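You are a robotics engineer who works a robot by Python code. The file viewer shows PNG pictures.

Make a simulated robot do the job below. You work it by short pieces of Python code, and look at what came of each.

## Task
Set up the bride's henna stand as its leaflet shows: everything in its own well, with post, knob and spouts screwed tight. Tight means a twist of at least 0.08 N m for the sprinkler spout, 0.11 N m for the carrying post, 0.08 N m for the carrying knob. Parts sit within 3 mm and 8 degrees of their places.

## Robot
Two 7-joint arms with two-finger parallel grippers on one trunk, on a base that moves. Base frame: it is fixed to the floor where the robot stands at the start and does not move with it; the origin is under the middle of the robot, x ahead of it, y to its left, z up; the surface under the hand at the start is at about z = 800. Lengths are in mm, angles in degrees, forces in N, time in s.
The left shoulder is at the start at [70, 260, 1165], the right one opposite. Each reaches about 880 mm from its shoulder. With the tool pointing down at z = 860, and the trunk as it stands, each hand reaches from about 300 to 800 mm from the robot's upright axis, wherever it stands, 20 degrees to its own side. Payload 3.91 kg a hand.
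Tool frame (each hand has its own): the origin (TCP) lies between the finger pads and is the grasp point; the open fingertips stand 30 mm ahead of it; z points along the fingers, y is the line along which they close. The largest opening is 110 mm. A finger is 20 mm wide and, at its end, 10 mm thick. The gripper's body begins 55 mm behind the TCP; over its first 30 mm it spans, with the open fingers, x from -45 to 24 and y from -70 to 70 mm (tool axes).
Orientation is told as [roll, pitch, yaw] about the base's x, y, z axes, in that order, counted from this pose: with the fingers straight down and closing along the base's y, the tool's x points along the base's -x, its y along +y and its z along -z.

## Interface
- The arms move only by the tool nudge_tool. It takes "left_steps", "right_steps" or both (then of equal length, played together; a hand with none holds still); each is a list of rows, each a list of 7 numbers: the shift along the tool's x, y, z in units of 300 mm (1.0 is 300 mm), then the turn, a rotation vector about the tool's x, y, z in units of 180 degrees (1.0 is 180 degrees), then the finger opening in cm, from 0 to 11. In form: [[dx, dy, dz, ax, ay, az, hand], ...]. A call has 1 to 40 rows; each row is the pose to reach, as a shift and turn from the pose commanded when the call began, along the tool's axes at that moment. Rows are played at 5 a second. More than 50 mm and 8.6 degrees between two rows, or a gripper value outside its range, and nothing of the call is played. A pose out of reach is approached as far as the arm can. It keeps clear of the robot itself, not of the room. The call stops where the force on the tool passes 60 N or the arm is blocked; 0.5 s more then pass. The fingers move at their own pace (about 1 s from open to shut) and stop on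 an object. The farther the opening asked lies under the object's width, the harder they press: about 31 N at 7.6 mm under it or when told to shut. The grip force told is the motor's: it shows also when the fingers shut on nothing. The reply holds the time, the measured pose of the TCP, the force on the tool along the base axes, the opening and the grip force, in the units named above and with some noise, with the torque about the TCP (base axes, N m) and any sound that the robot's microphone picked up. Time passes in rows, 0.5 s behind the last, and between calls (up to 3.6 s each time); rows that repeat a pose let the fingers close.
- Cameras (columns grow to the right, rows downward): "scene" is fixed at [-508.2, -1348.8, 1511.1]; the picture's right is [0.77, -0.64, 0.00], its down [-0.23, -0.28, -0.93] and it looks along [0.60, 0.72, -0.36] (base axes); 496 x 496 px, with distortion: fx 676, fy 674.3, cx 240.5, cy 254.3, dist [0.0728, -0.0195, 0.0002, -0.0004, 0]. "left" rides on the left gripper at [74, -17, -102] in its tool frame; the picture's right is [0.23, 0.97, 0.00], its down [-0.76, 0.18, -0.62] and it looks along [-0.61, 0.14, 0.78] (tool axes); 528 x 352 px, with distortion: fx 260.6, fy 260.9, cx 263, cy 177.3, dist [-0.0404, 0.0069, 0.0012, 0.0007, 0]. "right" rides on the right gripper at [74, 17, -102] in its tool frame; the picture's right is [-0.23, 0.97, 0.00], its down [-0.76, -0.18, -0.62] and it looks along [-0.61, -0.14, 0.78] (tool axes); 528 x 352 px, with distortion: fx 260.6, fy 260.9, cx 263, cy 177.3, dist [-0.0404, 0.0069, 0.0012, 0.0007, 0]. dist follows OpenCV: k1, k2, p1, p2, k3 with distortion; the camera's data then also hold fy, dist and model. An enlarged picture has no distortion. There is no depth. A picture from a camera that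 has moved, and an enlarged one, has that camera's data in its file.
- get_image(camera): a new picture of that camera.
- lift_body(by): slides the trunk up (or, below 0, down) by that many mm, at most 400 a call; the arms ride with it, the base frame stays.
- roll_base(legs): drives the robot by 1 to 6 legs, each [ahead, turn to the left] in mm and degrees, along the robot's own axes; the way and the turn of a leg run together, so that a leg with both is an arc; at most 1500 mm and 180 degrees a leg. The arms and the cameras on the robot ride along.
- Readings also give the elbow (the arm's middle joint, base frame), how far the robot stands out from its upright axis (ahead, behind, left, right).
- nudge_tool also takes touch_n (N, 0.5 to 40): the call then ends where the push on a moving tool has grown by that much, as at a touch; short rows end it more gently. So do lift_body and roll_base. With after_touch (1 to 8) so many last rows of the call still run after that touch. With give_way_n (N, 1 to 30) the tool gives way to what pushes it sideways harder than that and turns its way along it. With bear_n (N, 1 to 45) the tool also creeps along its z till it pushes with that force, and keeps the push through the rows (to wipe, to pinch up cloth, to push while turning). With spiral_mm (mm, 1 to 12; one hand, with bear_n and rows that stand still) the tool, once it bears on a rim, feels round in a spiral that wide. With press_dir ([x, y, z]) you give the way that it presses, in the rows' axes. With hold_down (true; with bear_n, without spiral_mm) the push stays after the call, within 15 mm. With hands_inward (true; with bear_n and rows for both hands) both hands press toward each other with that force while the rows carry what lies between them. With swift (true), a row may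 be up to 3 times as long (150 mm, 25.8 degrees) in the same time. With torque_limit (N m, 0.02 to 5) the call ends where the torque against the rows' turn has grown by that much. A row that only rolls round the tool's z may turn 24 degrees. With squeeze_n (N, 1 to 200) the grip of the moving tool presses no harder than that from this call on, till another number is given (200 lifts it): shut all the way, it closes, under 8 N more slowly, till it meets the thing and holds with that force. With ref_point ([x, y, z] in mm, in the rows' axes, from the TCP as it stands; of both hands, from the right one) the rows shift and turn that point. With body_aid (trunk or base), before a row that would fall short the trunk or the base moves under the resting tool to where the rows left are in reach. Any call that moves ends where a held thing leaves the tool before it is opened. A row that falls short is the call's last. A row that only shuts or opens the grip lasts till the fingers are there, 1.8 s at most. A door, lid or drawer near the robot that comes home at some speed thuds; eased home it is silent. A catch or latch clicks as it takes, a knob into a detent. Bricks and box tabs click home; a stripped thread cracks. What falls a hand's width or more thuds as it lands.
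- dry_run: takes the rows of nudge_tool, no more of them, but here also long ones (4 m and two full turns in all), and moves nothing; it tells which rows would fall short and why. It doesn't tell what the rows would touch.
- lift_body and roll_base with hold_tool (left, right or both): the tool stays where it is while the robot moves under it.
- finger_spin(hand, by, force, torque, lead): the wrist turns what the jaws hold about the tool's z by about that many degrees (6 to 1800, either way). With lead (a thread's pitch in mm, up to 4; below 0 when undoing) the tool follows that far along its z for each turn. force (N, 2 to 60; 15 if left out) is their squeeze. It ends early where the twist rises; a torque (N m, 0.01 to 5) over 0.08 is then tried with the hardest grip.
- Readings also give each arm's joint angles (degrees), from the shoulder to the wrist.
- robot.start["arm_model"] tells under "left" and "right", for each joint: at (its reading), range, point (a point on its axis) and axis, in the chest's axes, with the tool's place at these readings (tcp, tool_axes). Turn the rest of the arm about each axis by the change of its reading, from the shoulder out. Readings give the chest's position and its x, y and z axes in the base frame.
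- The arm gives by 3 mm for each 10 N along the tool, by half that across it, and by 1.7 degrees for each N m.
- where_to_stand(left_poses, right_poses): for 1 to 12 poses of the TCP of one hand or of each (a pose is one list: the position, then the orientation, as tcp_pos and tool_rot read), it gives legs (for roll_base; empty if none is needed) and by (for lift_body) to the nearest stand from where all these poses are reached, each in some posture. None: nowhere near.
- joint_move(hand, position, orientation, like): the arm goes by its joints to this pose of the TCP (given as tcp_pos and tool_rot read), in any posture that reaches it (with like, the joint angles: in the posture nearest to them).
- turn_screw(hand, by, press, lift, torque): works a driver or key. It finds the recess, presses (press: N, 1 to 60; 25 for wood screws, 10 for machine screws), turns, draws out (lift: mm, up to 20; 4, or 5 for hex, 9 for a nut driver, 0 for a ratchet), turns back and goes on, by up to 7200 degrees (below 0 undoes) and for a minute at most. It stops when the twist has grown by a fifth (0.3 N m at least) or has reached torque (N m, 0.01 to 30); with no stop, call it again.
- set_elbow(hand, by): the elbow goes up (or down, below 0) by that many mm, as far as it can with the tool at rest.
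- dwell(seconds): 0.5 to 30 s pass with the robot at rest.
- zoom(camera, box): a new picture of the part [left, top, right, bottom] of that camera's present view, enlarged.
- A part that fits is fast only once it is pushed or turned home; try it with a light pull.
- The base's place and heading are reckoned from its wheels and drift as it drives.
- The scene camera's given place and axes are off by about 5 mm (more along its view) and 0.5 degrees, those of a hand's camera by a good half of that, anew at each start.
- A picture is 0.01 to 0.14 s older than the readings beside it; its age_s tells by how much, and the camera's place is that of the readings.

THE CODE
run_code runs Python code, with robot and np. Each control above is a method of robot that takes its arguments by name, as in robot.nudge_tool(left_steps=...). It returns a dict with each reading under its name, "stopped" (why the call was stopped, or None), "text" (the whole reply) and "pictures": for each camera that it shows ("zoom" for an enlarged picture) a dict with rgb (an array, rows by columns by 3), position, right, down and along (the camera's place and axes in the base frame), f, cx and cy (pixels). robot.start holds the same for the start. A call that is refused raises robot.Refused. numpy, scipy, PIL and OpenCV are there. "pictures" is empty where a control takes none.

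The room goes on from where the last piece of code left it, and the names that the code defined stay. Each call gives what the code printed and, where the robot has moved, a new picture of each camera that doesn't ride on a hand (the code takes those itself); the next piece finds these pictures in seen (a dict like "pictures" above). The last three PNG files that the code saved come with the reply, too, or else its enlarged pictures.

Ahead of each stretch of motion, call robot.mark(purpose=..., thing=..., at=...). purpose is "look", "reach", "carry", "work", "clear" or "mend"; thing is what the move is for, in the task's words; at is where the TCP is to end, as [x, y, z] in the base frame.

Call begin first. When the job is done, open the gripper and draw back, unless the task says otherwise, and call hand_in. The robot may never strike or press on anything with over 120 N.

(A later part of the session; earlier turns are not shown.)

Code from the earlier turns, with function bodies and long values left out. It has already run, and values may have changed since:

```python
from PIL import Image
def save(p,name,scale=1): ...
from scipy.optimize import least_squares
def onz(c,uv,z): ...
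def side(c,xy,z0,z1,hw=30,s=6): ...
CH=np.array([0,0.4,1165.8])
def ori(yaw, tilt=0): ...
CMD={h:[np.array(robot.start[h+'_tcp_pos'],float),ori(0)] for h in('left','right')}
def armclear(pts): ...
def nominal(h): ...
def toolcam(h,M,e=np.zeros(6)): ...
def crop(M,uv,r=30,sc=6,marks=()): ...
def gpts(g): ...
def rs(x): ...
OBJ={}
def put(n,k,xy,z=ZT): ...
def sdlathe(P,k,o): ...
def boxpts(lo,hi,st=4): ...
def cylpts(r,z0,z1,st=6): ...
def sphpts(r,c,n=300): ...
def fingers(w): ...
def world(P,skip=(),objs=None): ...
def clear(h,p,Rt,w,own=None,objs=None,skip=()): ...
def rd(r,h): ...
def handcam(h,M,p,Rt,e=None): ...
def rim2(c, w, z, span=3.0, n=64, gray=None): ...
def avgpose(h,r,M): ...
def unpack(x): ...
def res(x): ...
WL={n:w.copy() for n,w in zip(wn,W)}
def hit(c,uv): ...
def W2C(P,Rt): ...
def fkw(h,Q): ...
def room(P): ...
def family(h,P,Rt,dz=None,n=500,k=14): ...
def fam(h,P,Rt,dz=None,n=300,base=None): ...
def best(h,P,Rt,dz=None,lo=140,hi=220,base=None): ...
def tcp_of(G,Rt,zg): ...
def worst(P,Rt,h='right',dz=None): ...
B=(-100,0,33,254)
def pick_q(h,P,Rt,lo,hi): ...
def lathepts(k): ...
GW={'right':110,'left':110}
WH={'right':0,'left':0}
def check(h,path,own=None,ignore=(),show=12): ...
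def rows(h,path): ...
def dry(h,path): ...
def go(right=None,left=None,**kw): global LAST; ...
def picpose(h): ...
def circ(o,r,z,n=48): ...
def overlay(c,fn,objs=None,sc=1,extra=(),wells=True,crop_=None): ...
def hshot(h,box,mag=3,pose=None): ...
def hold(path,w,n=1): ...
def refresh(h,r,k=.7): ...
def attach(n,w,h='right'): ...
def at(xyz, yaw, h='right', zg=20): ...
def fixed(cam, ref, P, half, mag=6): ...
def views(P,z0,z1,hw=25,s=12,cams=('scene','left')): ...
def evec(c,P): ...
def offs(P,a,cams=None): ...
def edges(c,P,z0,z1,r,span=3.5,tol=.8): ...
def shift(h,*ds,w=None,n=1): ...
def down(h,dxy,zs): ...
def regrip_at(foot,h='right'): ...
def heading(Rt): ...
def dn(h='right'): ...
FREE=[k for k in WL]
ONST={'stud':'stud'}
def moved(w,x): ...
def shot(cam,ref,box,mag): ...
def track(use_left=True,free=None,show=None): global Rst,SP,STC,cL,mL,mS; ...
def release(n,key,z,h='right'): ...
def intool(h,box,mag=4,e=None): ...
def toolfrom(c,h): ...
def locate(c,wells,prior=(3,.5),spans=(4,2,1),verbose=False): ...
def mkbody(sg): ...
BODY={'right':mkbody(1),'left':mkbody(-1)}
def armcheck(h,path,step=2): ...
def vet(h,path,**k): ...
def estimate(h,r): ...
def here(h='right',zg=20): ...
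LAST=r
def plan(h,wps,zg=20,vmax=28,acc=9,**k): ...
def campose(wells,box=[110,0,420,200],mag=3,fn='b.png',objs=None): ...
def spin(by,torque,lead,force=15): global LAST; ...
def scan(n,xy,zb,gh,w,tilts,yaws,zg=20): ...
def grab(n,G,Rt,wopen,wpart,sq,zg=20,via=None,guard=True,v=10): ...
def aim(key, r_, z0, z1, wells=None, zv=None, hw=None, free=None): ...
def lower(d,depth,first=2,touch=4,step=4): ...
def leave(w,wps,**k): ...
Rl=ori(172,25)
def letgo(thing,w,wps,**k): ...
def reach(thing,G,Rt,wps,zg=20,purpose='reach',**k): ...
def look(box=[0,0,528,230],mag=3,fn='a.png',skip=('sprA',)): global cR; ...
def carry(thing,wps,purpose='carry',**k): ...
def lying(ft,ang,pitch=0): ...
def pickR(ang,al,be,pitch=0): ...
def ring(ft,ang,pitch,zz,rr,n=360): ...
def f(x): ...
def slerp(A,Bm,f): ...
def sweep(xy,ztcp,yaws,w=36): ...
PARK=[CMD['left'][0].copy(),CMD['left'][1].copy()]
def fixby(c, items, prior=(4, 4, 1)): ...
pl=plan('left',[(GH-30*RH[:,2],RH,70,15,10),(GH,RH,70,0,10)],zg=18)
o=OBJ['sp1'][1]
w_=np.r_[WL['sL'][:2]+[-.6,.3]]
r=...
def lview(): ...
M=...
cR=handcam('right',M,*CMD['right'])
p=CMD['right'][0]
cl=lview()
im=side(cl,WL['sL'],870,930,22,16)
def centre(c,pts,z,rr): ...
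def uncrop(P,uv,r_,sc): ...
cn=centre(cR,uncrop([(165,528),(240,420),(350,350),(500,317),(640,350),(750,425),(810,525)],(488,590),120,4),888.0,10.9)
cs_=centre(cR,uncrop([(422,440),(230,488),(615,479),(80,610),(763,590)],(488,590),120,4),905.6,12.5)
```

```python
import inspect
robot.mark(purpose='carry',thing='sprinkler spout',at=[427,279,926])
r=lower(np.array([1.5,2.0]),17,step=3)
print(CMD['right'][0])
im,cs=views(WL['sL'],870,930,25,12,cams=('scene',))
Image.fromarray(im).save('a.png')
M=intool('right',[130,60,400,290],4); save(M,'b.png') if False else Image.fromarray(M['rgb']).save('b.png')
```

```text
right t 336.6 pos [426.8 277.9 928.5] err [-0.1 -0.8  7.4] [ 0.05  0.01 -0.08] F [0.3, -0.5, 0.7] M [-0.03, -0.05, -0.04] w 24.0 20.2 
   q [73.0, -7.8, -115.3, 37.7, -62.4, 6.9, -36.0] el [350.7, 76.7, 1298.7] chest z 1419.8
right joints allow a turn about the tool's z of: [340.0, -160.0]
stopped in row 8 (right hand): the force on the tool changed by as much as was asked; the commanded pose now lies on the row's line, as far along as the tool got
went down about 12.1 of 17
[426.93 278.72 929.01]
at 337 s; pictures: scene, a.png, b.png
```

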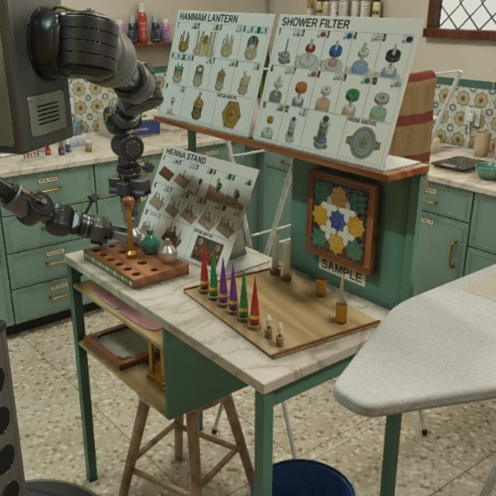

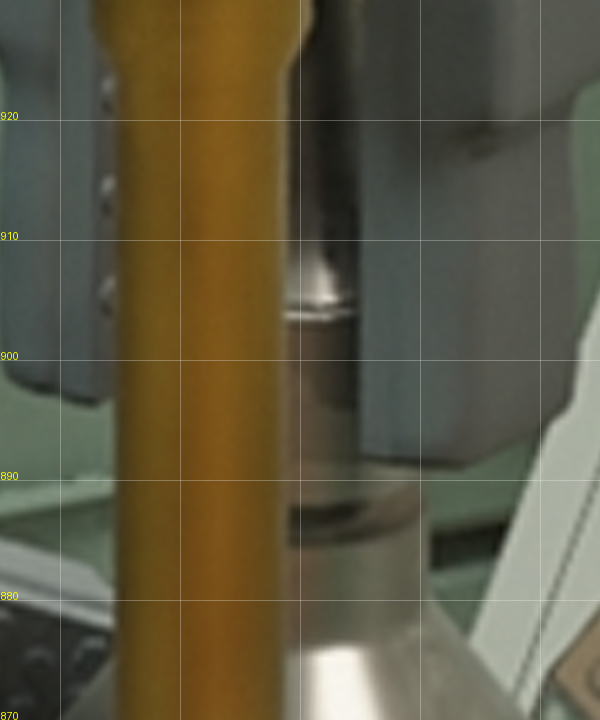

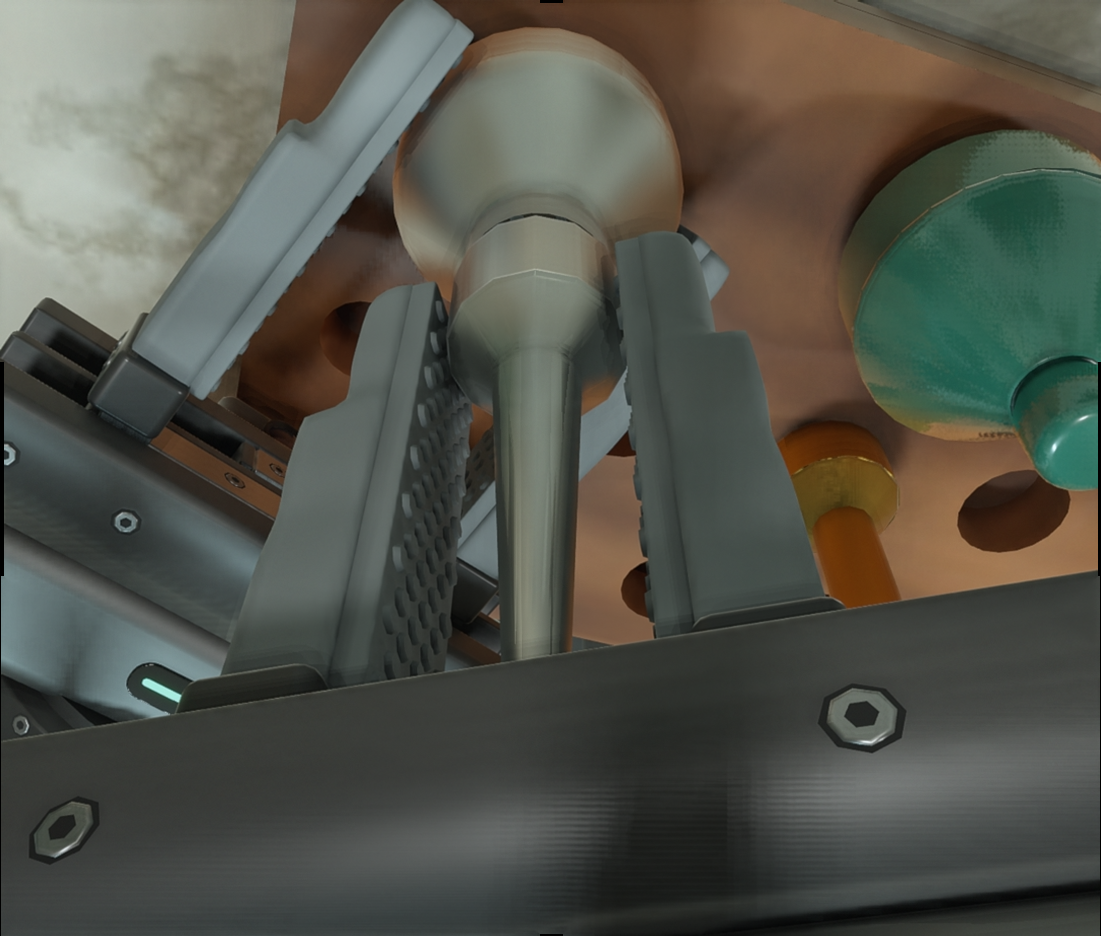

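```python
robot.mark(purpose='work',thing='sprinkler spout',at=[427,279,926])
r=spin(1800,.13,1.2)
im,cs=views(WL['sL'],870,930,25,12,cams=('scene',))
Image.fromarray(im).save('a.png')
M=intool('right',[130,60,400,290],4); Image.fromarray(M['rgb']).save('b.png')
```

```text
t: 382.9
left_wrist_force: [1.2, 0.4, -0.4]
left_mean force: [0.7, 0.86, 0.18]
left_moment: [0.03, 0.0, 0.01]
left_grip_width: 48.6
left_grip_force: 18.3
right_tcp_pos: [428.6, 276.4, 926.2]
right_tool_rot: [-0.2, 0.4, 90.2]
right_wrist_force: [-0.1, -0.9, 0.4]
right_mean force: [-0.52, 0.06, -0.05]
right_moment: [-0.03, 0.0, 0.0]
right_grip_width: 38.3
right_grip_force: 0.0
right_joint angles: [51.9, -6.9, -30.7, 31.2, -65.8, -68.6, 31.8]
right_elbow: [330.4, 42.1, 1212.6]
stops so far: 2, the hardest at 93 N
fingers rolled: 696.0
strokes: 6
stopped: the twist at the wrist rose to the torque asked for
at 383 s; pictures: scene, a.png, b.png
```

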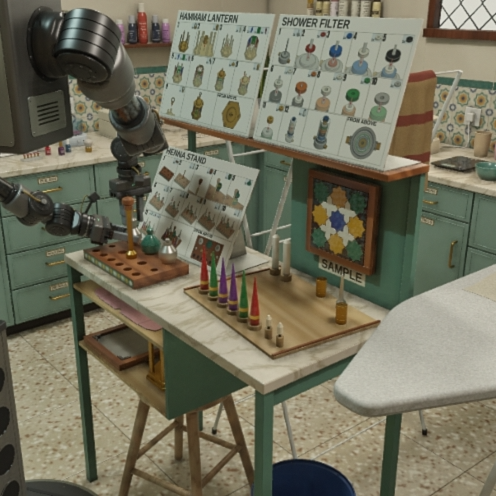

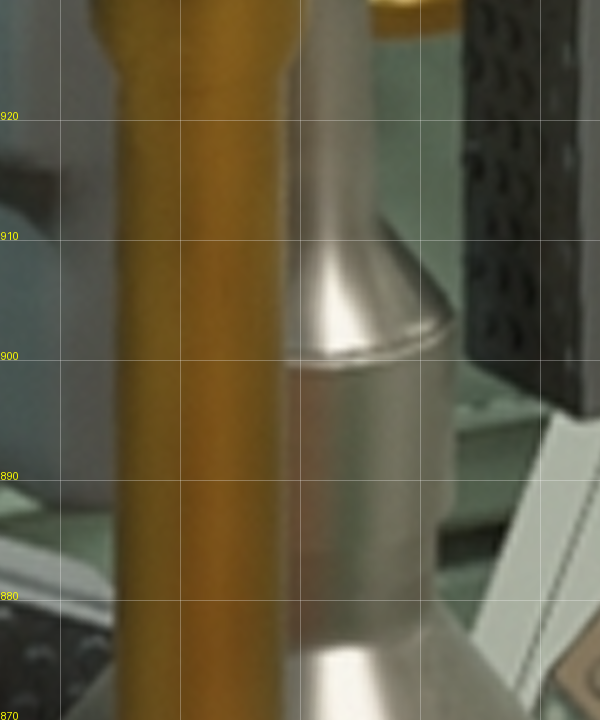

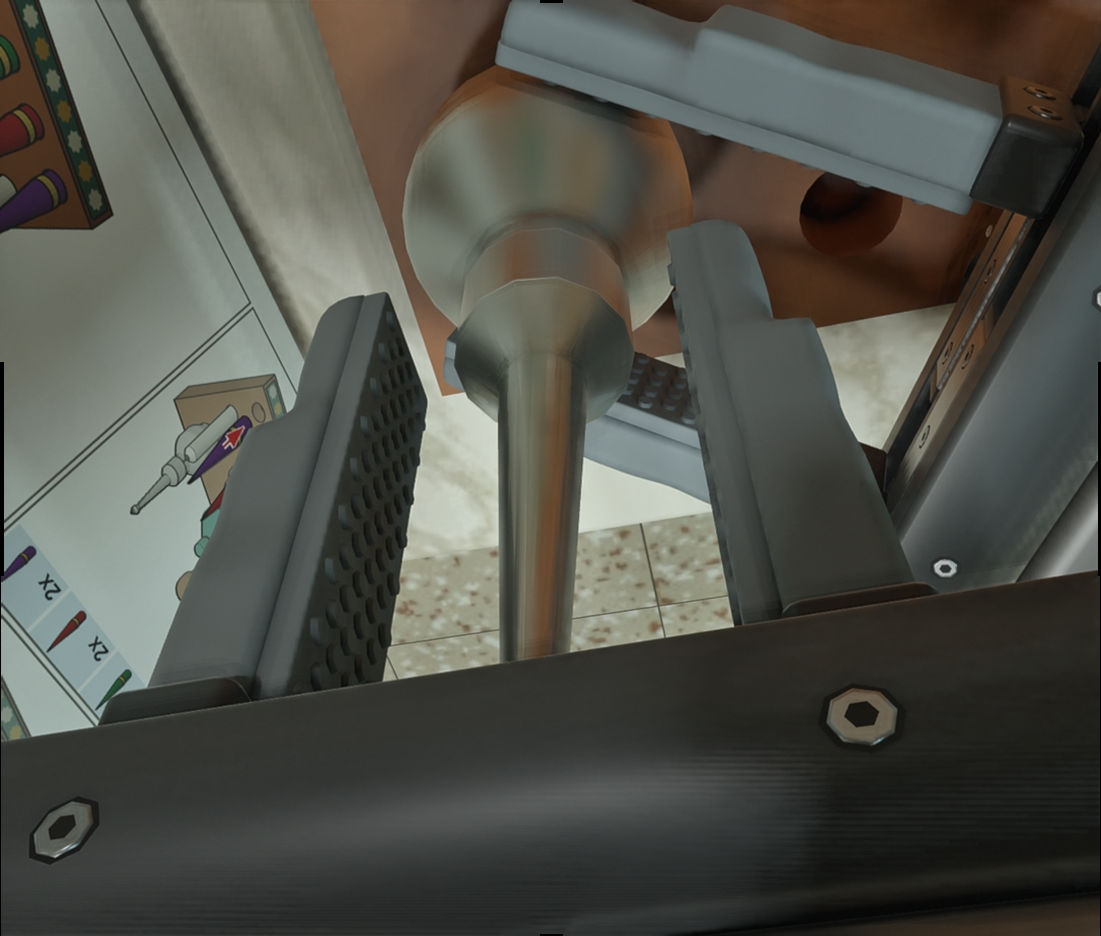

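```python
release('sp1','sL',888)
print(CMD,GW,PARK,FREE,ONST)
```

```text
{'left': [array([413.55, 288.68, 865.56]), array([[ 0.28, -0.42,  0.86],
       [-0.13, -0.91, -0.4 ],
       [ 0.95,  0.  , -0.31]])], 'right': [array([428.88, 279.2 , 926.22]), array([[ 0.  , -1.  ,  0.  ],
       [-1.  , -0.  , -0.01],
       [ 0.01, -0.  , -1.  ]])]} {'right': 38.3, 'left': 0} [array([178.03, 426.76, 965.43]), array([[ 0.21, -0.74,  0.64],
       [-0.23, -0.67, -0.71],
       [ 0.95, -0.  , -0.31]])] ['f0', 'f1', 'f2', 'f3', 'f4', 'f5', 'cR', 'kR', 'kL', 'cL'] {'stud': 'stud', 'post': 'stud', 'knob': 'stud', 'bowl': 'b', 'lid': 'b', 'sprA': 'sR', 'sprB': 'sL', 'sp1': 'sL'}
at 383 s; pictures: none, as the robot has not moved
```

```python
track(use_left=False)
print(B, LAST['chest position'], LAST['left_joint angles'])
sR=WL['sR'][:2]
Gl=np.r_[sR,860]
for y in (165,170,175,180,185):
  for t in (66,72,78):
    R_=ori(y,t); print(y,t,clear('left',tcp_of(Gl,R_,18),R_,64,'sprA'),worst(tcp_of(Gl,R_,18),R_,'left',dz=LAST['chest position'][2]-CH[2]))
G2=OBJ['sp2'][1]+[0,0,12]
for y in (170,180,190,200):
  for t in (18,22,26):
    R_=ori(y,t); print('R',y,t,clear('right',tcp_of(G2,R_,25),R_,44,'sp2'),worst(tcp_of(G2,R_,25),R_,'right',dz=LAST['chest position'][2]-CH[2]))
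```

```text
stand [ 0.66 -0.86 -0.15] left cam [0. 0. 0. 0. 0. 0.] med 0.18
(-100, 0, 33, 254) [-100.3, 0.8, 1419.9] [36.3, 5.1, -80.1, 40.2, 4.7, 21.5, -137.5]
165 66 (9.3, 'post') 70:2/97 90:11/97 110:14/97 130:15/97 150:15/97 170:11/97 190:5/97
165 72 (9.3, 'post') 90:8/78 110:11/78 130:13/78 150:13/78 170:12/78 190:4/78
165 78 (1.1, 'stand') 130:3/59 150:9/59 170:9/59 190:4/59
170 66 (16.1, 'post') 70:1/97 90:9/97 110:11/97 130:13/97 150:13/97 170:11/97 190:3/97
170 72 (9.6, 'stand') 90:6/79 110:9/78 130:10/78 150:11/78 170:10/78 190:3/78
170 78 (1.1, 'stand') 130:2/60 150:1/60 170:7/60 190:3/60
175 66 (17.1, 'stand') 70:0/97 90:7/97 110:9/97 130:11/97 150:11/97 170:10/97 190:1/97
175 72 (9.6, 'stand') 90:4/79 110:6/79 130:7/79 150:8/79 170:8/79 190:2/79
175 78 (1.1, 'stand') 190:3/60
180 66 (17.1, 'stand') 70:0/98 90:5/97 110:7/97 130:8/97 150:8/97 170:7/97 190:5/97
180 72 (9.6, 'stand') 90:2/79 110:3/79 130:4/79 150:4/79 170:4/79 190:3/79
180 78 (1.1, 'stand') none
185 66 (17.1, 'stand') 90:3/97 110:4/97 130:5/97 150:5/97 170:4/97 190:2/97
185 72 (9.6, 'stand') 110:0/79 130:0/79 150:0/79
185 78 (1.1, 'stand') none
R 170 18 (4.2, 'tray') 30:49/22 50:58/22 70:48/24 90:42/30 110:39/46 130:42/64 150:37/82 170:11/83 190:26/83
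R 170 22 (3.6, 'tray') 30:48/35 50:61/37 70:55/40 90:48/47 110:45/62 130:46/86 150:32/94 170:12/94 190:6/94
R 170 26 (3.1, 'tray') 30:45/47 50:64/53 70:61/59 90:55/67 110:50/86 130:50/99 150:34/104 170:12/104 190:18/104
R 180 18 (4.2, 'tray') 30:50/26 50:57/25 70:51/25 90:42/31 110:38/46 130:38/64 150:27/83 170:4/84 190:11/84
R 180 22 (3.6, 'tray') 30:50/40 50:60/42 70:57/43 90:48/50 110:43/62 130:37/89 150:25/94 170:-1/94 190:32/94
R 180 26 (3.1, 'tray') 30:49/54 50:63/59 70:62/62 90:55/69 110:48/84 130:44/97 150:24/105 170:4/105 190:17/105
R 190 18 (4.2, 'tray') 30:52/27 50:56/25 70:49/26 90:40/32 110:36/43 130:33/63 150:11/83 170:-3/83 190:39/83
R 190 22 (3.6, 'tray') 30:52/44 50:59/43 70:57/44 90:47/48 110:41/60 130:33/78 150:3/93 170:-1/93 190:38/93
R 190 26 (3.1, 'tray') 30:51/57 50:61/62 70:60/63 90:53/68 110:46/78 130:31/96 150:12/104 170:5/104 190:28/104
R 200 18 (1.6, 'frame') 30:54/27 50:54/23 70:50/23 90:39/28 110:33/43 130:16/67 150:4/79 170:18/80 190:40/80
R 200 22 (3.6, 'tray') 30:53/44 50:56/42 70:54/41 90:44/44 110:37/56 130:17/79 150:3/91 170:8/92 190:40/92
R 200 26 (3.1, 'tray') 30:54/59 50:58/60 70:57/60 90:49/63 110:35/74 130:20/89 150:-3/102 170:12/102
at 383 s; pictures: 672_zoom.png, 673_zoom.png
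```

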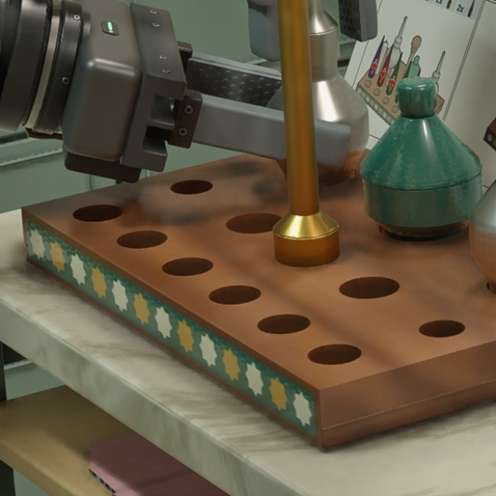

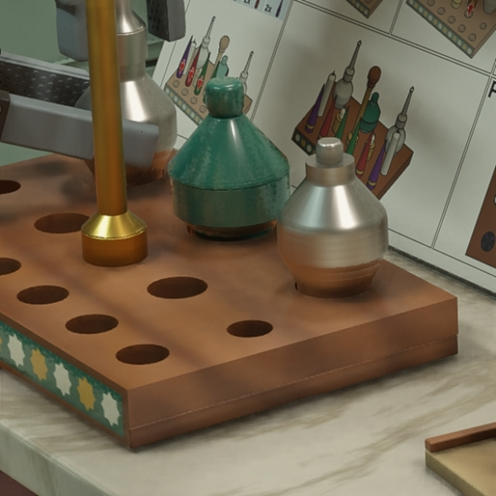

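```python
from scipy.spatial import cKDTree
def mutual(pr,pl):
    n=max(len(pr),len(pl)); best=(1e9,0)
    for i in range(n):
        for di in (-2,0,2):
            a=pr[min(i,len(pr)-1)]; b=pl[min(max(i+di,0),len(pl)-1)]
            A=np.vstack([BODY['right'],fingers(a[2])])@a[1].T+a[0]; Bq=np.vstack([BODY['left'],fingers(b[2])])@b[1].T+b[0]
            d=cKDTree(Bq).query(A[::2])[0].min()
            if d<best[0]: best=(round(d,1),i)
    print('hand to hand',best)
R2=ori(180,22); G2=OBJ['sp2'][1]+[0,0,12]
g=here('right',25); R0=CMD['right'][1]
pr=plan('right',[(g+[0,0,70],R0,44,20,18),(g+[0,-10,135],ori(105,0),44,40,22),([445,60,1040],ori(145,6),44,80),([510,-300,985],ori(180,20),44,70),(G2-62*R2[:,2],R2,44,0,22)],zg=25,vmax=32)
check('right',pr); armcheck('right',pr,3); dry('right',pr)
Rl=ori(170,69); Gl=np.r_[WL['sR'][:2],860]
gl=here('left',18); Rl0=CMD['left'][1]
GWl=GW['left']; GW['left']=66
pl=[(CMD['left'][0],Rl0,66)]*2+plan('left',[(gl-55*Rl0[:,2],Rl0,66,25,14),([322,290,900],ori(157,70),66,40,20),([312,150,900],ori(165,68),66,30,22),(Gl-100*Rl[:,2],Rl,66,0,16)],zg=18,vmax=22)
check('left',pl); armcheck('left',pl,3); dry('left',pl); GW['left']=GWl
mutual(pr,pl); print(pl[-1][0],pr[-1][0])
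```

```text
41 rows; fing-sp1 6.0@0 | body-shelf 13.2@32 | body-sp1 13.2@0 | fing-sprB 13.9@0 | fing-sp2 18.8@39 | body-otherhand 22.4@0 | fing-k1 24.9@40 | body-knob 28.7@0
arm (joint margin/room): 0:16/63 3:18/58 6:20/110 9:23/122 12:23/125 15:22/112 18:22/91 21:20/85 24:16/100 27:21/104 30:28/98 33:37/82 36:51/54 39:61/39 40:62/37
Traceback (most recent call last):
  File "code100", line 14, in <module>
    check('right',pr); armcheck('right',pr,3); dry('right',pr)
                                               ~~~^^^^^^^^^^^^
  File "code34", line 57, in dry
    def dry(h,path): print('dry:',robot.dry_run(**{h+'_steps':rows(h,path)})['text'][:500])
                                  ~~~~~~~~~~~~~^^^^^^^^^^^^^^^^^^^^^^^^^^^^^
Refused: the rows must be a list of 1 to 40 entries
at 383 s; pictures: none, as the robot has not moved
```

```python
R2=ori(180,23); G2=OBJ['sp2'][1]+[0,0,12]
pr=plan('right',[(g+[0,0,70],R0,44,20,20),(g+[0,-10,135],ori(105,0),44,40,24),([440,60,1035],ori(145,10),44,80),([505,-290,975],ori(180,25),44,70),(G2-66*R2[:,2],R2,44,0,24)],zg=25,vmax=34)
check('right',pr,show=16); armcheck('right',pr,3); dry('right',pr[:40])
GWl=GW['left']; GW['left']=66
pl=[(CMD['left'][0],Rl0,66)]*2+plan('left',[(gl-55*Rl0[:,2],Rl0,66,25,14),([322,290,900],ori(157,70),66,40,20),([312,150,900],ori(165,68),66,30,22),(Gl-100*Rl[:,2],Rl,66,0,16)],zg=18,vmax=22)
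check('left',pl); armcheck('left',pl,3); dry('left',pl); GW['left']=GWl
mutual(pr,pl); print(pl[-1][0],pr[-1][0])
```

```text
41 rows; fing-sp1 6.0@0 | body-sp1 12.9@0 | fing-sprB 13.8@0 | fing-sp2 20.5@39 | body-otherhand 22.3@0 | fing-k1 25.6@40 | body-knob 28.5@0 | body-shelf 29.5@33 | fing-knob 37.3@15
arm (joint margin/room): 0:16/66 3:18/78 6:20/109 9:22/122 12:17/126 15:21/118 18:20/96 21:15/86 24:15/93 27:21/116 30:26/111 33:34/103 36:49/67 39:61/45 40:63/43
dry: every row is in reach
Traceback (most recent call last):
  File "code101", line 5, in <module>
    pl=[(CMD['left'][0],Rl0,66)]*2+plan('left',[(gl-55*Rl0[:,2],Rl0,66,25,14),([322,290,900],ori(157,70),66,40,20),([312,150,900],ori(165,68),66,30,22),(Gl-100*Rl[:,2],Rl,66,0,16)],zg=18,vmax=22)
                        ^^^
NameError: name 'Rl0' is not defined
at 383 s; pictures: scene
```

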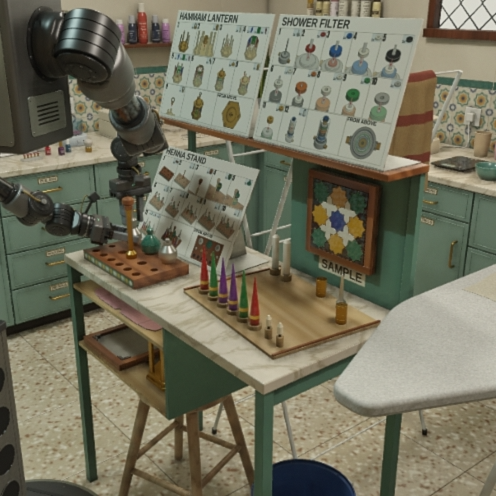

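```python
GW['left']=0
Rl=ori(170,69); Gl=np.r_[WL['sR'][:2],860]
gl=here('left',18); Rl0=CMD['left'][1]
pr=plan('right',[(g+[0,0,70],R0,44,20,22),(g+[0,-10,135],ori(105,0),44,40,26),([440,60,1035],ori(145,10),44,80),([505,-290,975],ori(180,25),44,70),(G2-66*R2[:,2],R2,44,0,25)],zg=25,vmax=35)
check('right',pr,show=16); dry('right',pr[:40])
GW['left']=66
pl=[(CMD['left'][0],Rl0,66)]*2+plan('left',[(gl-55*Rl0[:,2],Rl0,66,25,14),([322,290,900],ori(157,70),66,40,20),([312,150,900],ori(165,68),66,30,22),(Gl-100*Rl[:,2],Rl,66,0,16)],zg=18,vmax=22)
check('left',pl); armcheck('left',pl,3); dry('left',pl); GW['left']=0
mutual(pr,pl); print(pl[-1][0],pr[-1][0])
```

```text
40 rows; fing-sp1 6.0@0 | body-sp1 13.1@0 | fing-sprB 13.8@0 | fing-sp2 20.5@38 | body-otherhand 22.4@0 | fing-k1 25.6@39 | body-knob 28.6@0 | body-shelf 29.5@33 | fing-knob 37.3@15
dry: every row is in reach
20 rows; fing-sprB 8.2@0 | body-stand 9.6@0 | fing-stand 17.9@0 | body-otherhand 18.3@0 | fing-post 19.0@16 | fing-lid 20.7@0 | fing-bowl 21.1@0 | fing-sp1 26.0@2
arm (joint margin/room): 0:28/76 3:33/85 6:42/113 9:44/157 12:39/169 15:34/172 18:28/160 19:28/158
dry: every row is in reach
hand to hand (np.float64(21.4), 0)
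[318.96 116.23 902.29] [ 578.62 -362.66  902.77]
at 383 s; pictures: scene
```

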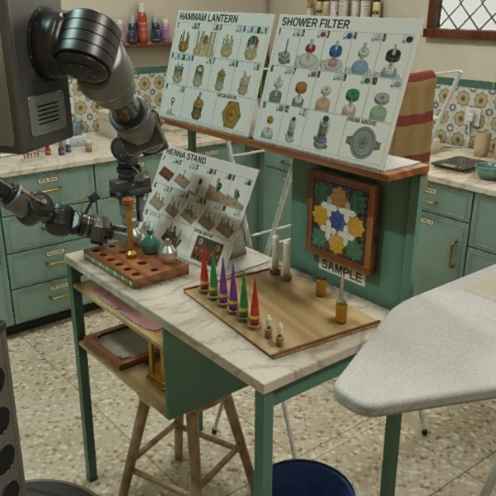

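```python
GW['left']=66
pl=[(CMD['left'][0],Rl0,66)]*3+plan('left',[(gl-55*Rl0[:,2],Rl0,66,25,11),([312,290,900],ori(157,70),66,40,14),([304,140,902],ori(166,68),66,22,14),(Gl-100*Rl[:,2],Rl,66,0,11)],zg=18,vmax=14)
o=check('left',pl); dry('left',pl); GW['left']=0
mutual(pr,pl)
robot.mark(purpose='reach',thing='second sprinkler spout',at=pr[-1][0].round().tolist())
r=go(right=pr,left=pl); refresh('right',r,.5); WH['left']=0
look([60,20,470,290],3,'a.png',skip=())
```

```text
29 rows; fing-sprB 8.2@0 | body-stand 9.6@0 | fing-stand 17.9@0 | body-otherhand 18.3@0 | fing-lid 20.7@0 | fing-bowl 21.1@0 | fing-sp1 26.0@5 | fing-post 27.8@26
dry: every row is in reach
hand to hand (np.float64(21.4), 0)
right t 393.5 pos [ 576.3 -365.5  901.2] err [-2.3 -2.8 -1.6] [-0.  -0.3 -0.2] F [0.3, -0.4, -0.3] M [-0.01, -0.03, 0.02] w 44.5 0.0 
   q [62.5, 76.4, -123.1, 82.7, -12.1, -15.0, -50.8] el [376.6, -433.6, 1348.9] chest z 1419.6
left t 393.5 pos [317.9 113.8 900.7] err [-1.1 -2.4 -1.6] [-0.2   0.13  0.14] F [-0.3, -0.8, -0.1] M [-0.02, 0.01, 0.01] w 65.9 0.0 
   q [16.4, 4.8, -82.9, 78.9, 29.6, -19.4, -156.8] el [-89.3, 319.3, 1053.9] chest z 1419.6
left joints allow a turn about the tool's z of: [60.0, -130.0]
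right joints allow a turn about the tool's z of: [230.0, -120.0]
at 394 s; pictures: scene, a.png
```

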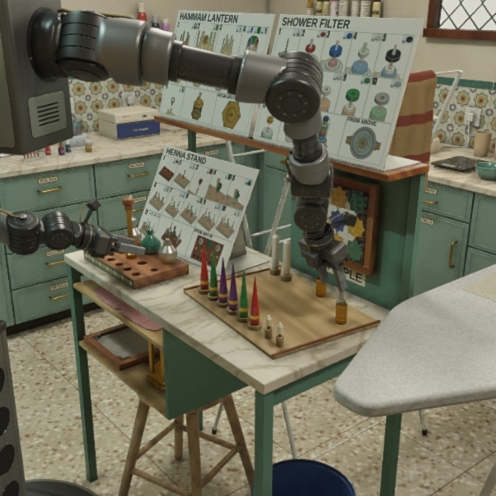

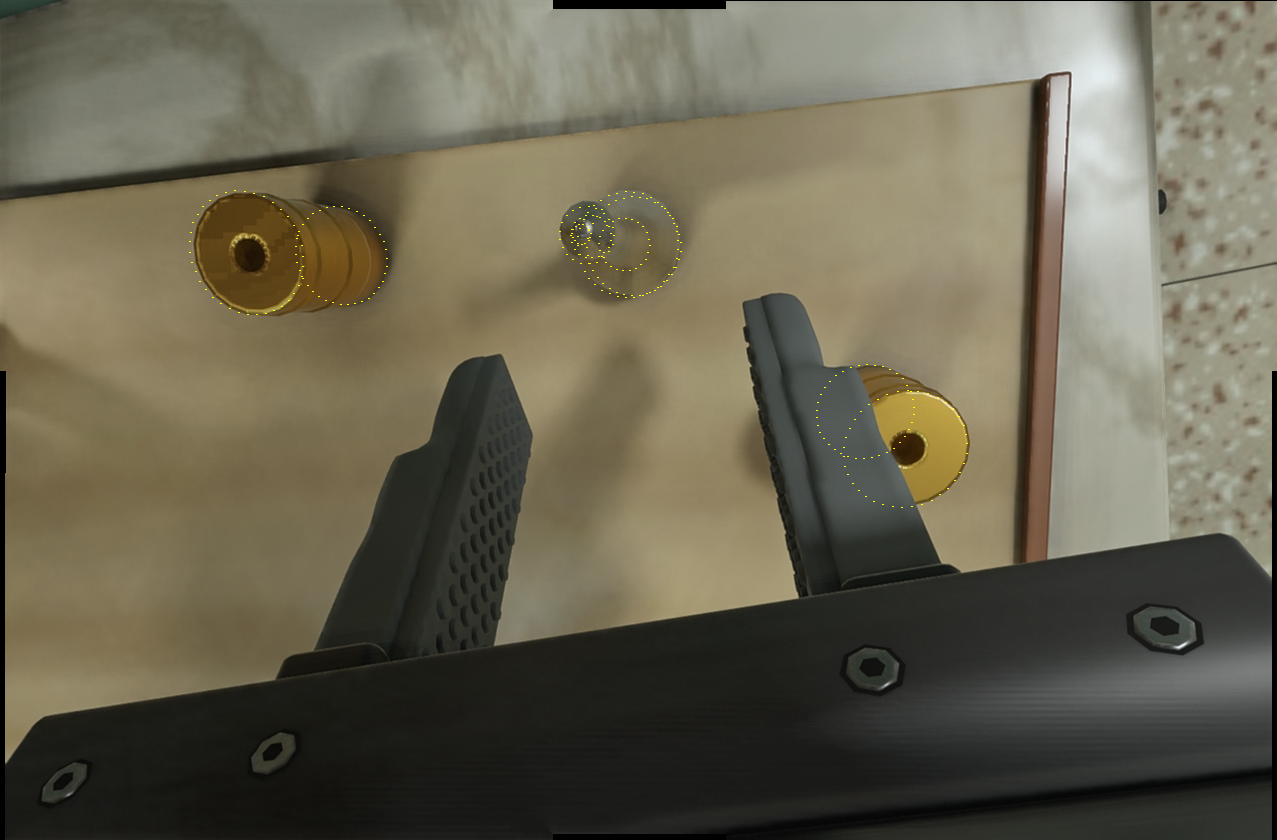

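```python
M=intool('right',[110,65,310,135],6); cR=handcam('right',M,*CMD['right'])
Image.fromarray(M['rgb']).save('a.png'); overlay(cR,'b.png',objs=['sp2','k2'],wells=False)
```

```text
at 394 s; pictures: a.png, b.png
```

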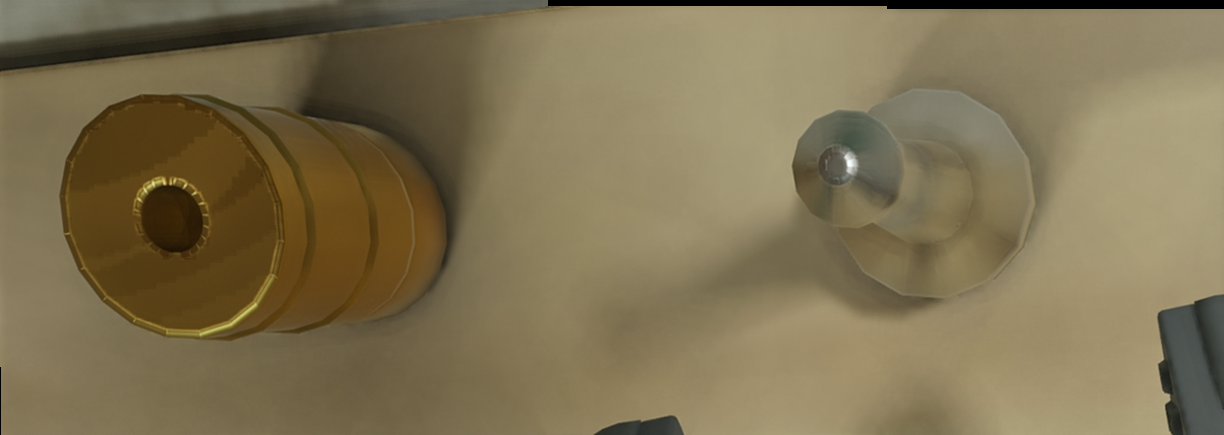

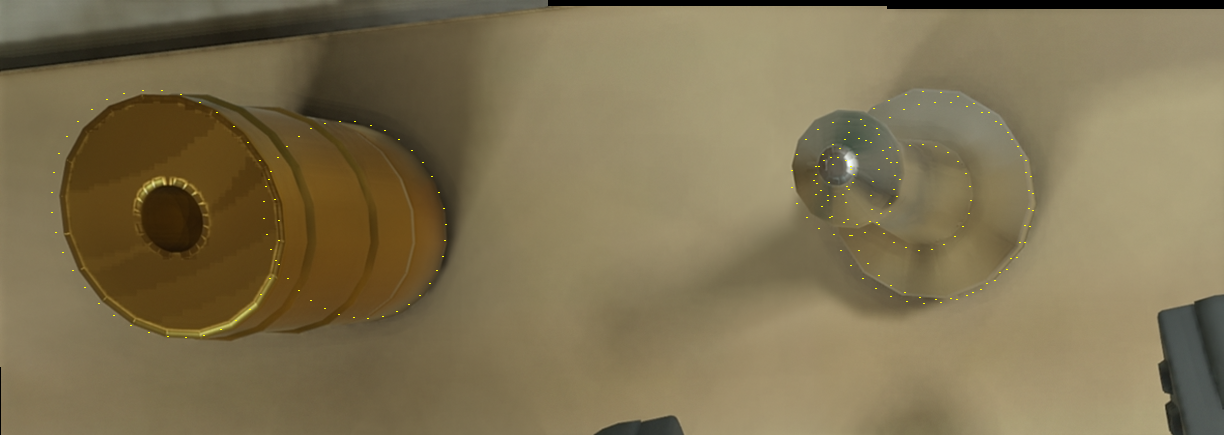

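```python
G2=OBJ['sp2'][1]+[0.2,0,12]
r=grab('sp2',G2,R2,44,24,22,zg=25)
look([130,60,400,290],4,'a.png',skip=())
```

```text
8 rows; fing-tray 3.5@7 | fing-sp2 9.4@6 | fing-table 9.5@7 | body-sp2 10.8@7 | fing-k1 19.8@4 | body-frame 20.0@7
right t 396.6 pos [ 604.4 -366.7  842.7] err [-0.2 -4.   0.7] [ 0.09 -0.3  -0.16] F [0.2, 0.1, 0.3] M [0.01, 0.0, -0.02] w 44.5 0.0 
   q [53.2, 65.7, -122.3, 64.8, -6.0, -7.1, -46.6] el [391.1, -385.0, 1295.5] chest z 1419.6
right joints allow a turn about the tool's z of: [360.0, -130.0]
right t 397.9 pos [ 604.4 -366.6  843. ] err [-0.2 -3.9  1. ] [ 0.37 -0.   -0.14] F [-0.4, -0.1, 0.7] M [0.02, -0.01, 0.0] w 24.2 18.7 
   q [53.2, 65.7, -122.2, 64.5, -6.1, -6.4, -46.5] el [391.1, -385.0, 1295.5] chest z 1419.6
right joints allow a turn about the tool's z of: [360.0, -130.0]
foot in tool [-4.92  0.   36.32]
at 398 s; pictures: scene, a.png
```

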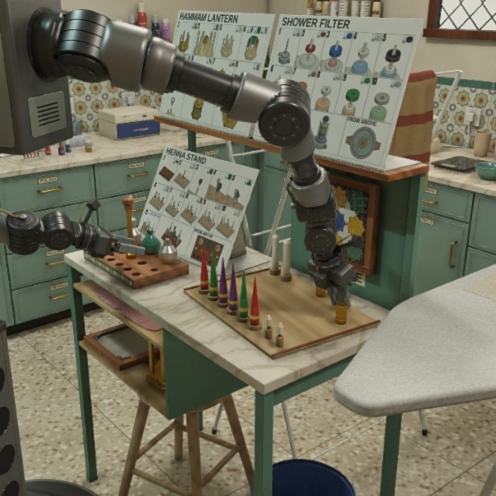

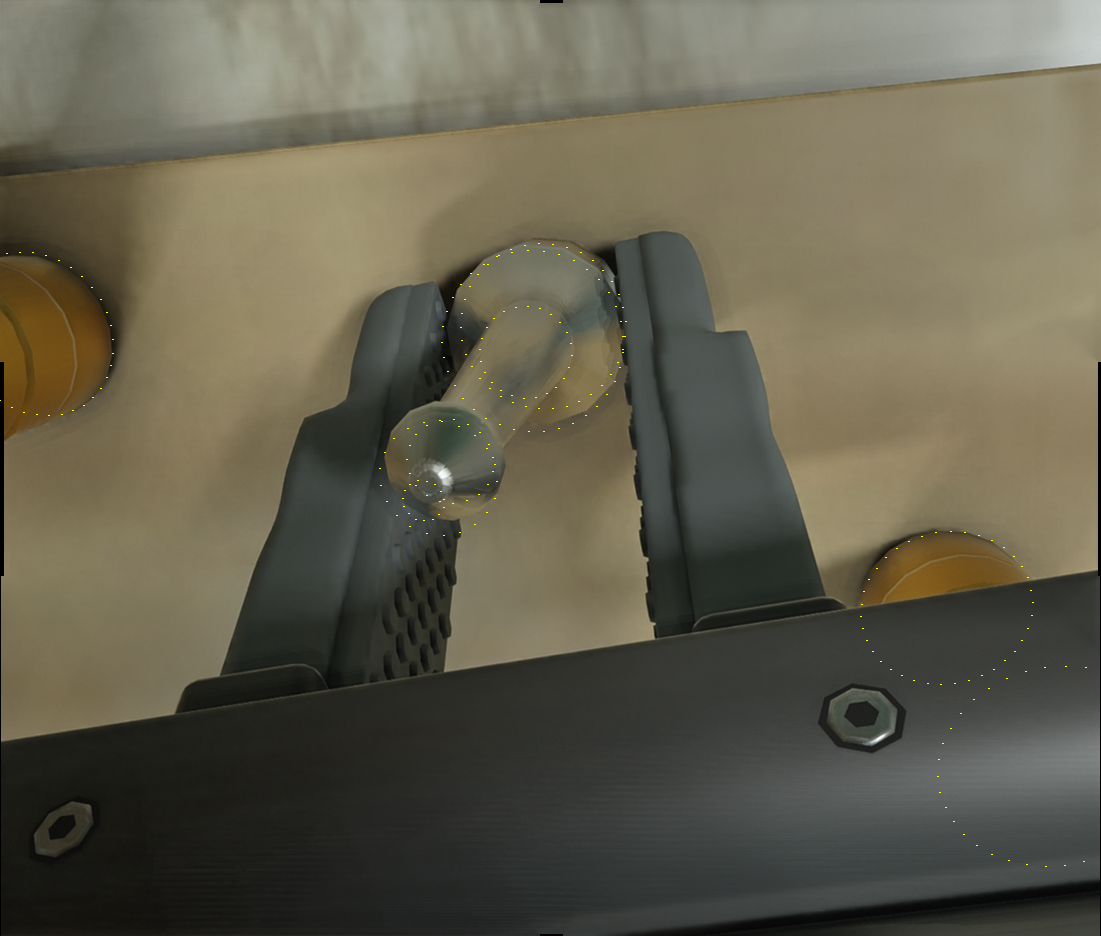

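```python
s=WL['sR'][:2]; f0=OBJ['sp2'][1].copy()
for y in (180,190,200,210,220):
    G_,R_=at([*s,891],y); P_=tcp_of(G_,R_,20); o=check('right',[(P_,R_,0)]*1,show=0) if False else None
    A=np.vstack([BODY['right'],fingers(24)])@R_.T+P_; Bq=np.vstack([BODY['left'],fingers(66)])@CMD['left'][1].T+CMD['left'][0]
    print(y,clear('right',P_,R_,40,'sprA'),round(cKDTree(Bq).query(A)[0].min(),1),worst(P_,R_,'right',dz=LAST['chest position'][2]-CH[2]))
wps=[(*at(f0+[-3,0,30],180),0,15,14),(*at([560,-335,905],180),0,50,26),(*at([505,-120,945],188),0,70),(*at([s[0]+8,s[1]-25,945],200),0,25,26),(*at([*s,925],200),0,8,10),(*at([*s,906],200),0,0,6)]
pr=plan('right',wps,vmax=32); check('right',pr,show=16); armcheck('right',pr,3); dry('right',pr)
```

```text
180 (19.1, 'knob') 57.0 30:10/124 50:20/109 70:14/102 90:1/102 130:8/198 150:21/165 170:8/148
190 (27.9, 'knob') 57.6 30:7/119 50:23/103 70:19/98 90:8/98 150:25/144
200 (33.6, 'knob') 56.7 30:0/121 50:28/97 70:27/95 90:14/97 110:5/126 150:28/136 170:11/192
210 (36.3, 'knob') 56.6 30:5/105 50:26/92 70:33/92 90:25/93 110:13/126 130:6/126 150:18/132 170:31/172 190:13/187
220 (40.4, 'knob') 58.8 30:4/99 50:26/89 70:37/90 90:32/93 110:22/122 130:13/122 150:11/127 170:27/149 190:21/179
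30 rows; load-tray 7.1@0 | load-sprA 10.3@29 | fing-tray 10.9@0 | load-table 13.1@0 | fing-sprA 14.3@29 | fing-table 16.9@0 | body-frame 20.7@0 | fing-k1 27.2@0 | body-knob 33.6@29 | body-k1 35.9@0 | body-shelf 36.2@11
arm (joint margin/room): 0:63/42 3:63/36 6:48/62 9:37/75 12:30/78 15:28/92 18:24/85 21:24/87 24:21/91 27:20/94 29:26/95
dry: every row is in reach
at 398 s; pictures: scene
```

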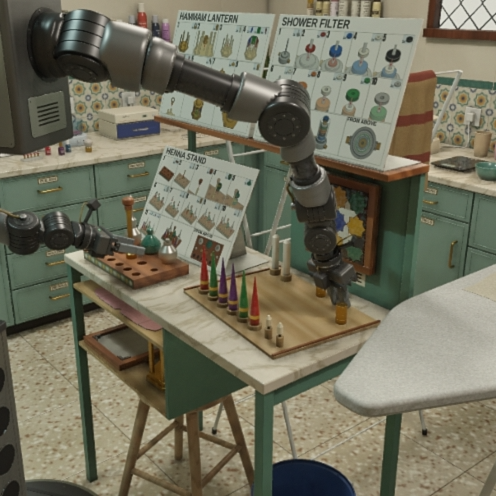

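```python
wps=[(*at(f0+[-3,0,30],180),0,15,14),(*at([560,-335,905],180),0,50,26),(*at([505,-120,945],194),0,70),(*at([s[0]+8,s[1]-25,945],210),0,25,26),(*at([*s,925],210),0,8,10),(*at([*s,906],210),0,0,6)]
r=carry('second sprinkler spout',wps,vmax=32)
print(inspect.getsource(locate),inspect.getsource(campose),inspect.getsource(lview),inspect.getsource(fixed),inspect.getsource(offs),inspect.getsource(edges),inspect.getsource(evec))
M=intool('left',[120,0,400,250],4); cLn=handcam('left',M,*CMD['left']); Image.fromarray(M['rgb']).save('b.png')
im,cs=views(WL['sR'],860,1000,25,6,cams=('scene',)); Image.fromarray(im).save('a.png')
```

```text
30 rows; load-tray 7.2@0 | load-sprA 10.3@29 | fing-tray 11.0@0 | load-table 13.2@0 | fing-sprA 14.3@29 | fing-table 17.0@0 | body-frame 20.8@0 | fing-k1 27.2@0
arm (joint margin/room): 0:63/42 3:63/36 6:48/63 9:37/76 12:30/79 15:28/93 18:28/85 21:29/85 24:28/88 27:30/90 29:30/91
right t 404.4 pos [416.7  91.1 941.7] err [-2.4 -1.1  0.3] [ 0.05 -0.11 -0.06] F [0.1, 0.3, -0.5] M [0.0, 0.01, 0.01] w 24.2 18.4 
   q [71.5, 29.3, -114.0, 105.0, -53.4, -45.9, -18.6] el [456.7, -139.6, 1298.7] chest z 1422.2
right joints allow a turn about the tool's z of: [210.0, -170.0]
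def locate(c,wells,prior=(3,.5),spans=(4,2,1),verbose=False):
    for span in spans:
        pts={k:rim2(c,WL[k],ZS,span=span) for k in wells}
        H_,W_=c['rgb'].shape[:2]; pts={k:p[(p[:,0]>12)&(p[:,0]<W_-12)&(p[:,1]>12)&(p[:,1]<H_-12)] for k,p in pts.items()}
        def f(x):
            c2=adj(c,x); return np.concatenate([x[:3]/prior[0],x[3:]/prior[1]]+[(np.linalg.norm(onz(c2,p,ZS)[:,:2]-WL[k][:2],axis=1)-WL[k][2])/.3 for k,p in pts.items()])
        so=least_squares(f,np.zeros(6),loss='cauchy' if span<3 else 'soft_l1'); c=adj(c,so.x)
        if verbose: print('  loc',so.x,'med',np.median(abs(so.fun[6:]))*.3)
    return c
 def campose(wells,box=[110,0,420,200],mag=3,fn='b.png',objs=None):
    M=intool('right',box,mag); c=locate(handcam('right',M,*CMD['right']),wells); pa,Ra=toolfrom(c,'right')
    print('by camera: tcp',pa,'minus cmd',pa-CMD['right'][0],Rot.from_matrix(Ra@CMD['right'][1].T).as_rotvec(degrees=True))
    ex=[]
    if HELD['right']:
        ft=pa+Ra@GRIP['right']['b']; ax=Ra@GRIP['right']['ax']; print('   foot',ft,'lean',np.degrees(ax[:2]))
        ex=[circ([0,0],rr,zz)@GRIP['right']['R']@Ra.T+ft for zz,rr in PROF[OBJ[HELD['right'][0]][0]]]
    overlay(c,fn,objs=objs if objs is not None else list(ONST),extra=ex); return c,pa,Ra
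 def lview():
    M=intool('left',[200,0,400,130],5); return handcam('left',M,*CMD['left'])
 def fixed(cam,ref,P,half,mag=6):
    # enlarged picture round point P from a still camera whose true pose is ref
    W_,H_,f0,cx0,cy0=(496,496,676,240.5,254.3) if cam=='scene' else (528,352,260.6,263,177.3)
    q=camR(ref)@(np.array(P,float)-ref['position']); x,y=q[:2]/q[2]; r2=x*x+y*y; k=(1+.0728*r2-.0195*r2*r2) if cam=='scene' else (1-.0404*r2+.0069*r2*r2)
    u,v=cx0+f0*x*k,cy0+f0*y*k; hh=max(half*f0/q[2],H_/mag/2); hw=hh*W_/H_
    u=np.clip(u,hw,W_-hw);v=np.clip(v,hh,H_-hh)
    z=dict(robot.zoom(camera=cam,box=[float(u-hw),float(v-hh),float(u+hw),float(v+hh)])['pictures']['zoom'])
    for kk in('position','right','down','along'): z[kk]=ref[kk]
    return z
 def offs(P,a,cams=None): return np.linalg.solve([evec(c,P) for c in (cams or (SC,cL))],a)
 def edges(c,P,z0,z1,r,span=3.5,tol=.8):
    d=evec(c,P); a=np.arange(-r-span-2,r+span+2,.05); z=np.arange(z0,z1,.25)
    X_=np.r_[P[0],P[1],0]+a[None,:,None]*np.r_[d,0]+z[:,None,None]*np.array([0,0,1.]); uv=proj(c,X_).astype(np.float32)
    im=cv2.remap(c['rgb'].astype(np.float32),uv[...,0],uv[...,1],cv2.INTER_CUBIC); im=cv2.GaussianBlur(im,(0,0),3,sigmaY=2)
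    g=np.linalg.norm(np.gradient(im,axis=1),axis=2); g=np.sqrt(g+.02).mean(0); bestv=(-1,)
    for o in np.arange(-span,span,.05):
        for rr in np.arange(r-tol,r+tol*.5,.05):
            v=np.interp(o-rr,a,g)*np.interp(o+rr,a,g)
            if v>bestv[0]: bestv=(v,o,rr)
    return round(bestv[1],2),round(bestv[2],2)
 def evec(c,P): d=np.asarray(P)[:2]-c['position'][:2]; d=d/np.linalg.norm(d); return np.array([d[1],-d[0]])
at 404 s; pictures: scene, b.png, a.png
```

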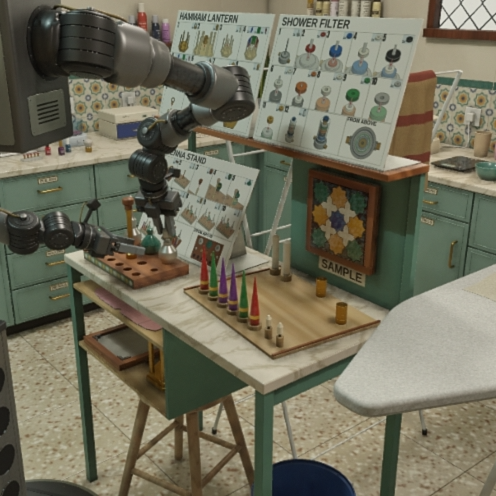

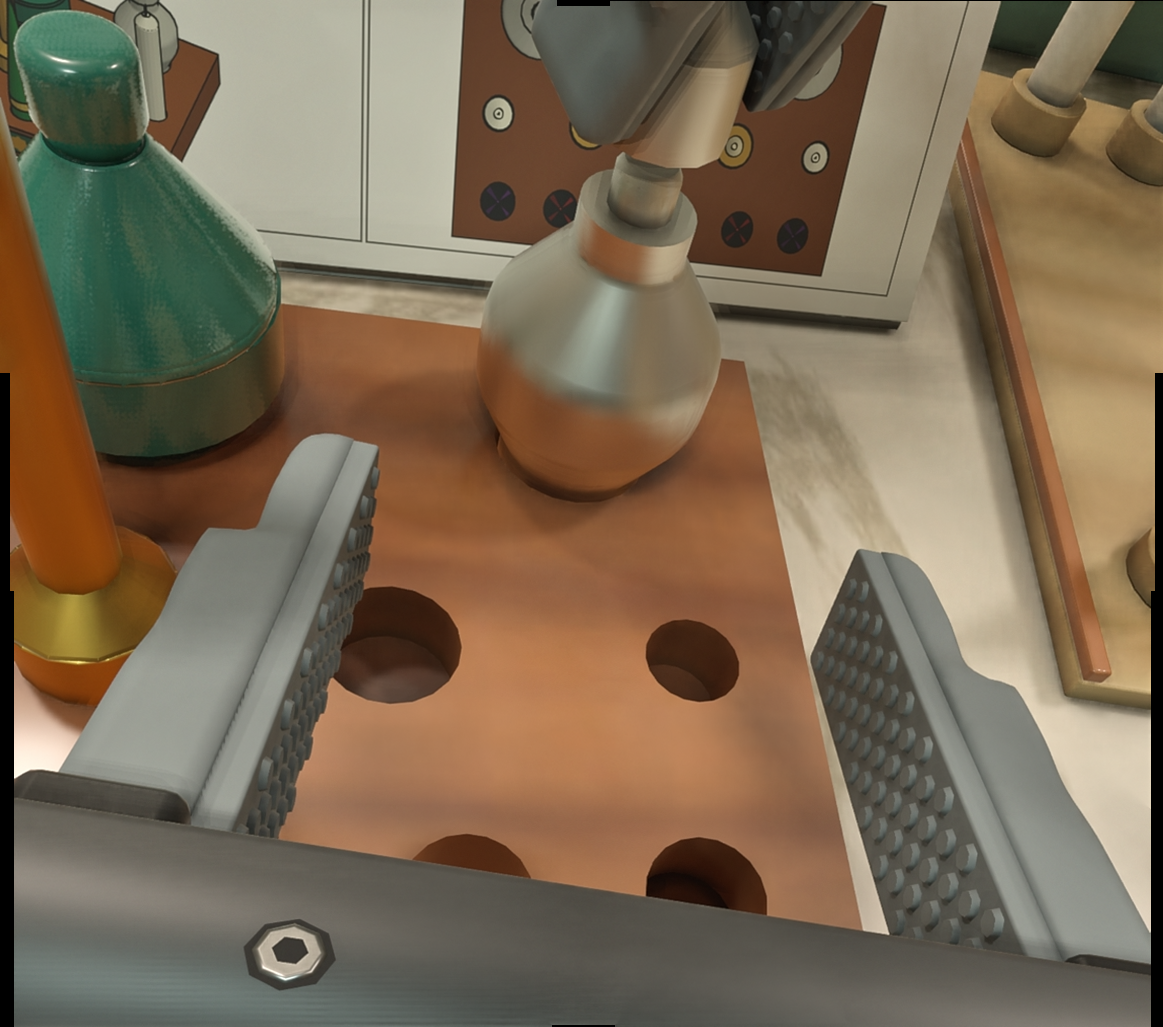

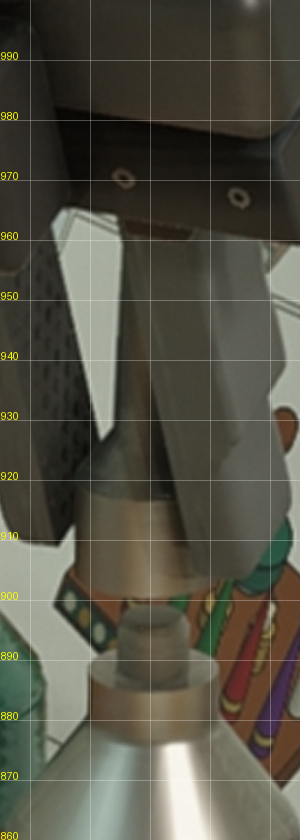

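```python
cL=locate(cLn,['kR','cR','f0'],verbose=True); print(toolfrom(cL,'left')[0],CMD['left'][0])
im,cs=views(WL['sR'],872,925,18,24); Image.fromarray(im).save('a.png')
for c in cs: print('neck',edges(c,WL['sR'],879,886,11),'stud',edges(c,WL['sR'],890,895,6),'spout',edges(c,WL['sR'],907,912,12.3),evec(c,WL['sR']))
```

```text
loc [ 0.16 -1.88 -1.16  0.05  0.52  0.22] med 0.13917030068059422
  loc [-0.29  0.91 -0.4  -0.22 -0.11 -0.14] med 0.1199490047835674
  loc [-0.18  0.03 -0.02 -0.01 -0.04 -0.  ] med 0.10835935335798476
[318.03 115.07 900.4 ] [318.96 116.23 902.29]
neck (np.float64(0.6), np.float64(11.05)) stud (np.float64(0.55), np.float64(6.05)) spout (np.float64(0.15), np.float64(12.7)) [ 0.84 -0.54]
neck (np.float64(0.7), np.float64(11.0)) stud (np.float64(0.7), np.float64(6.15)) spout (np.float64(0.1), np.float64(11.9)) [-0.27 -0.96]
at 404 s; pictures: a.png
```

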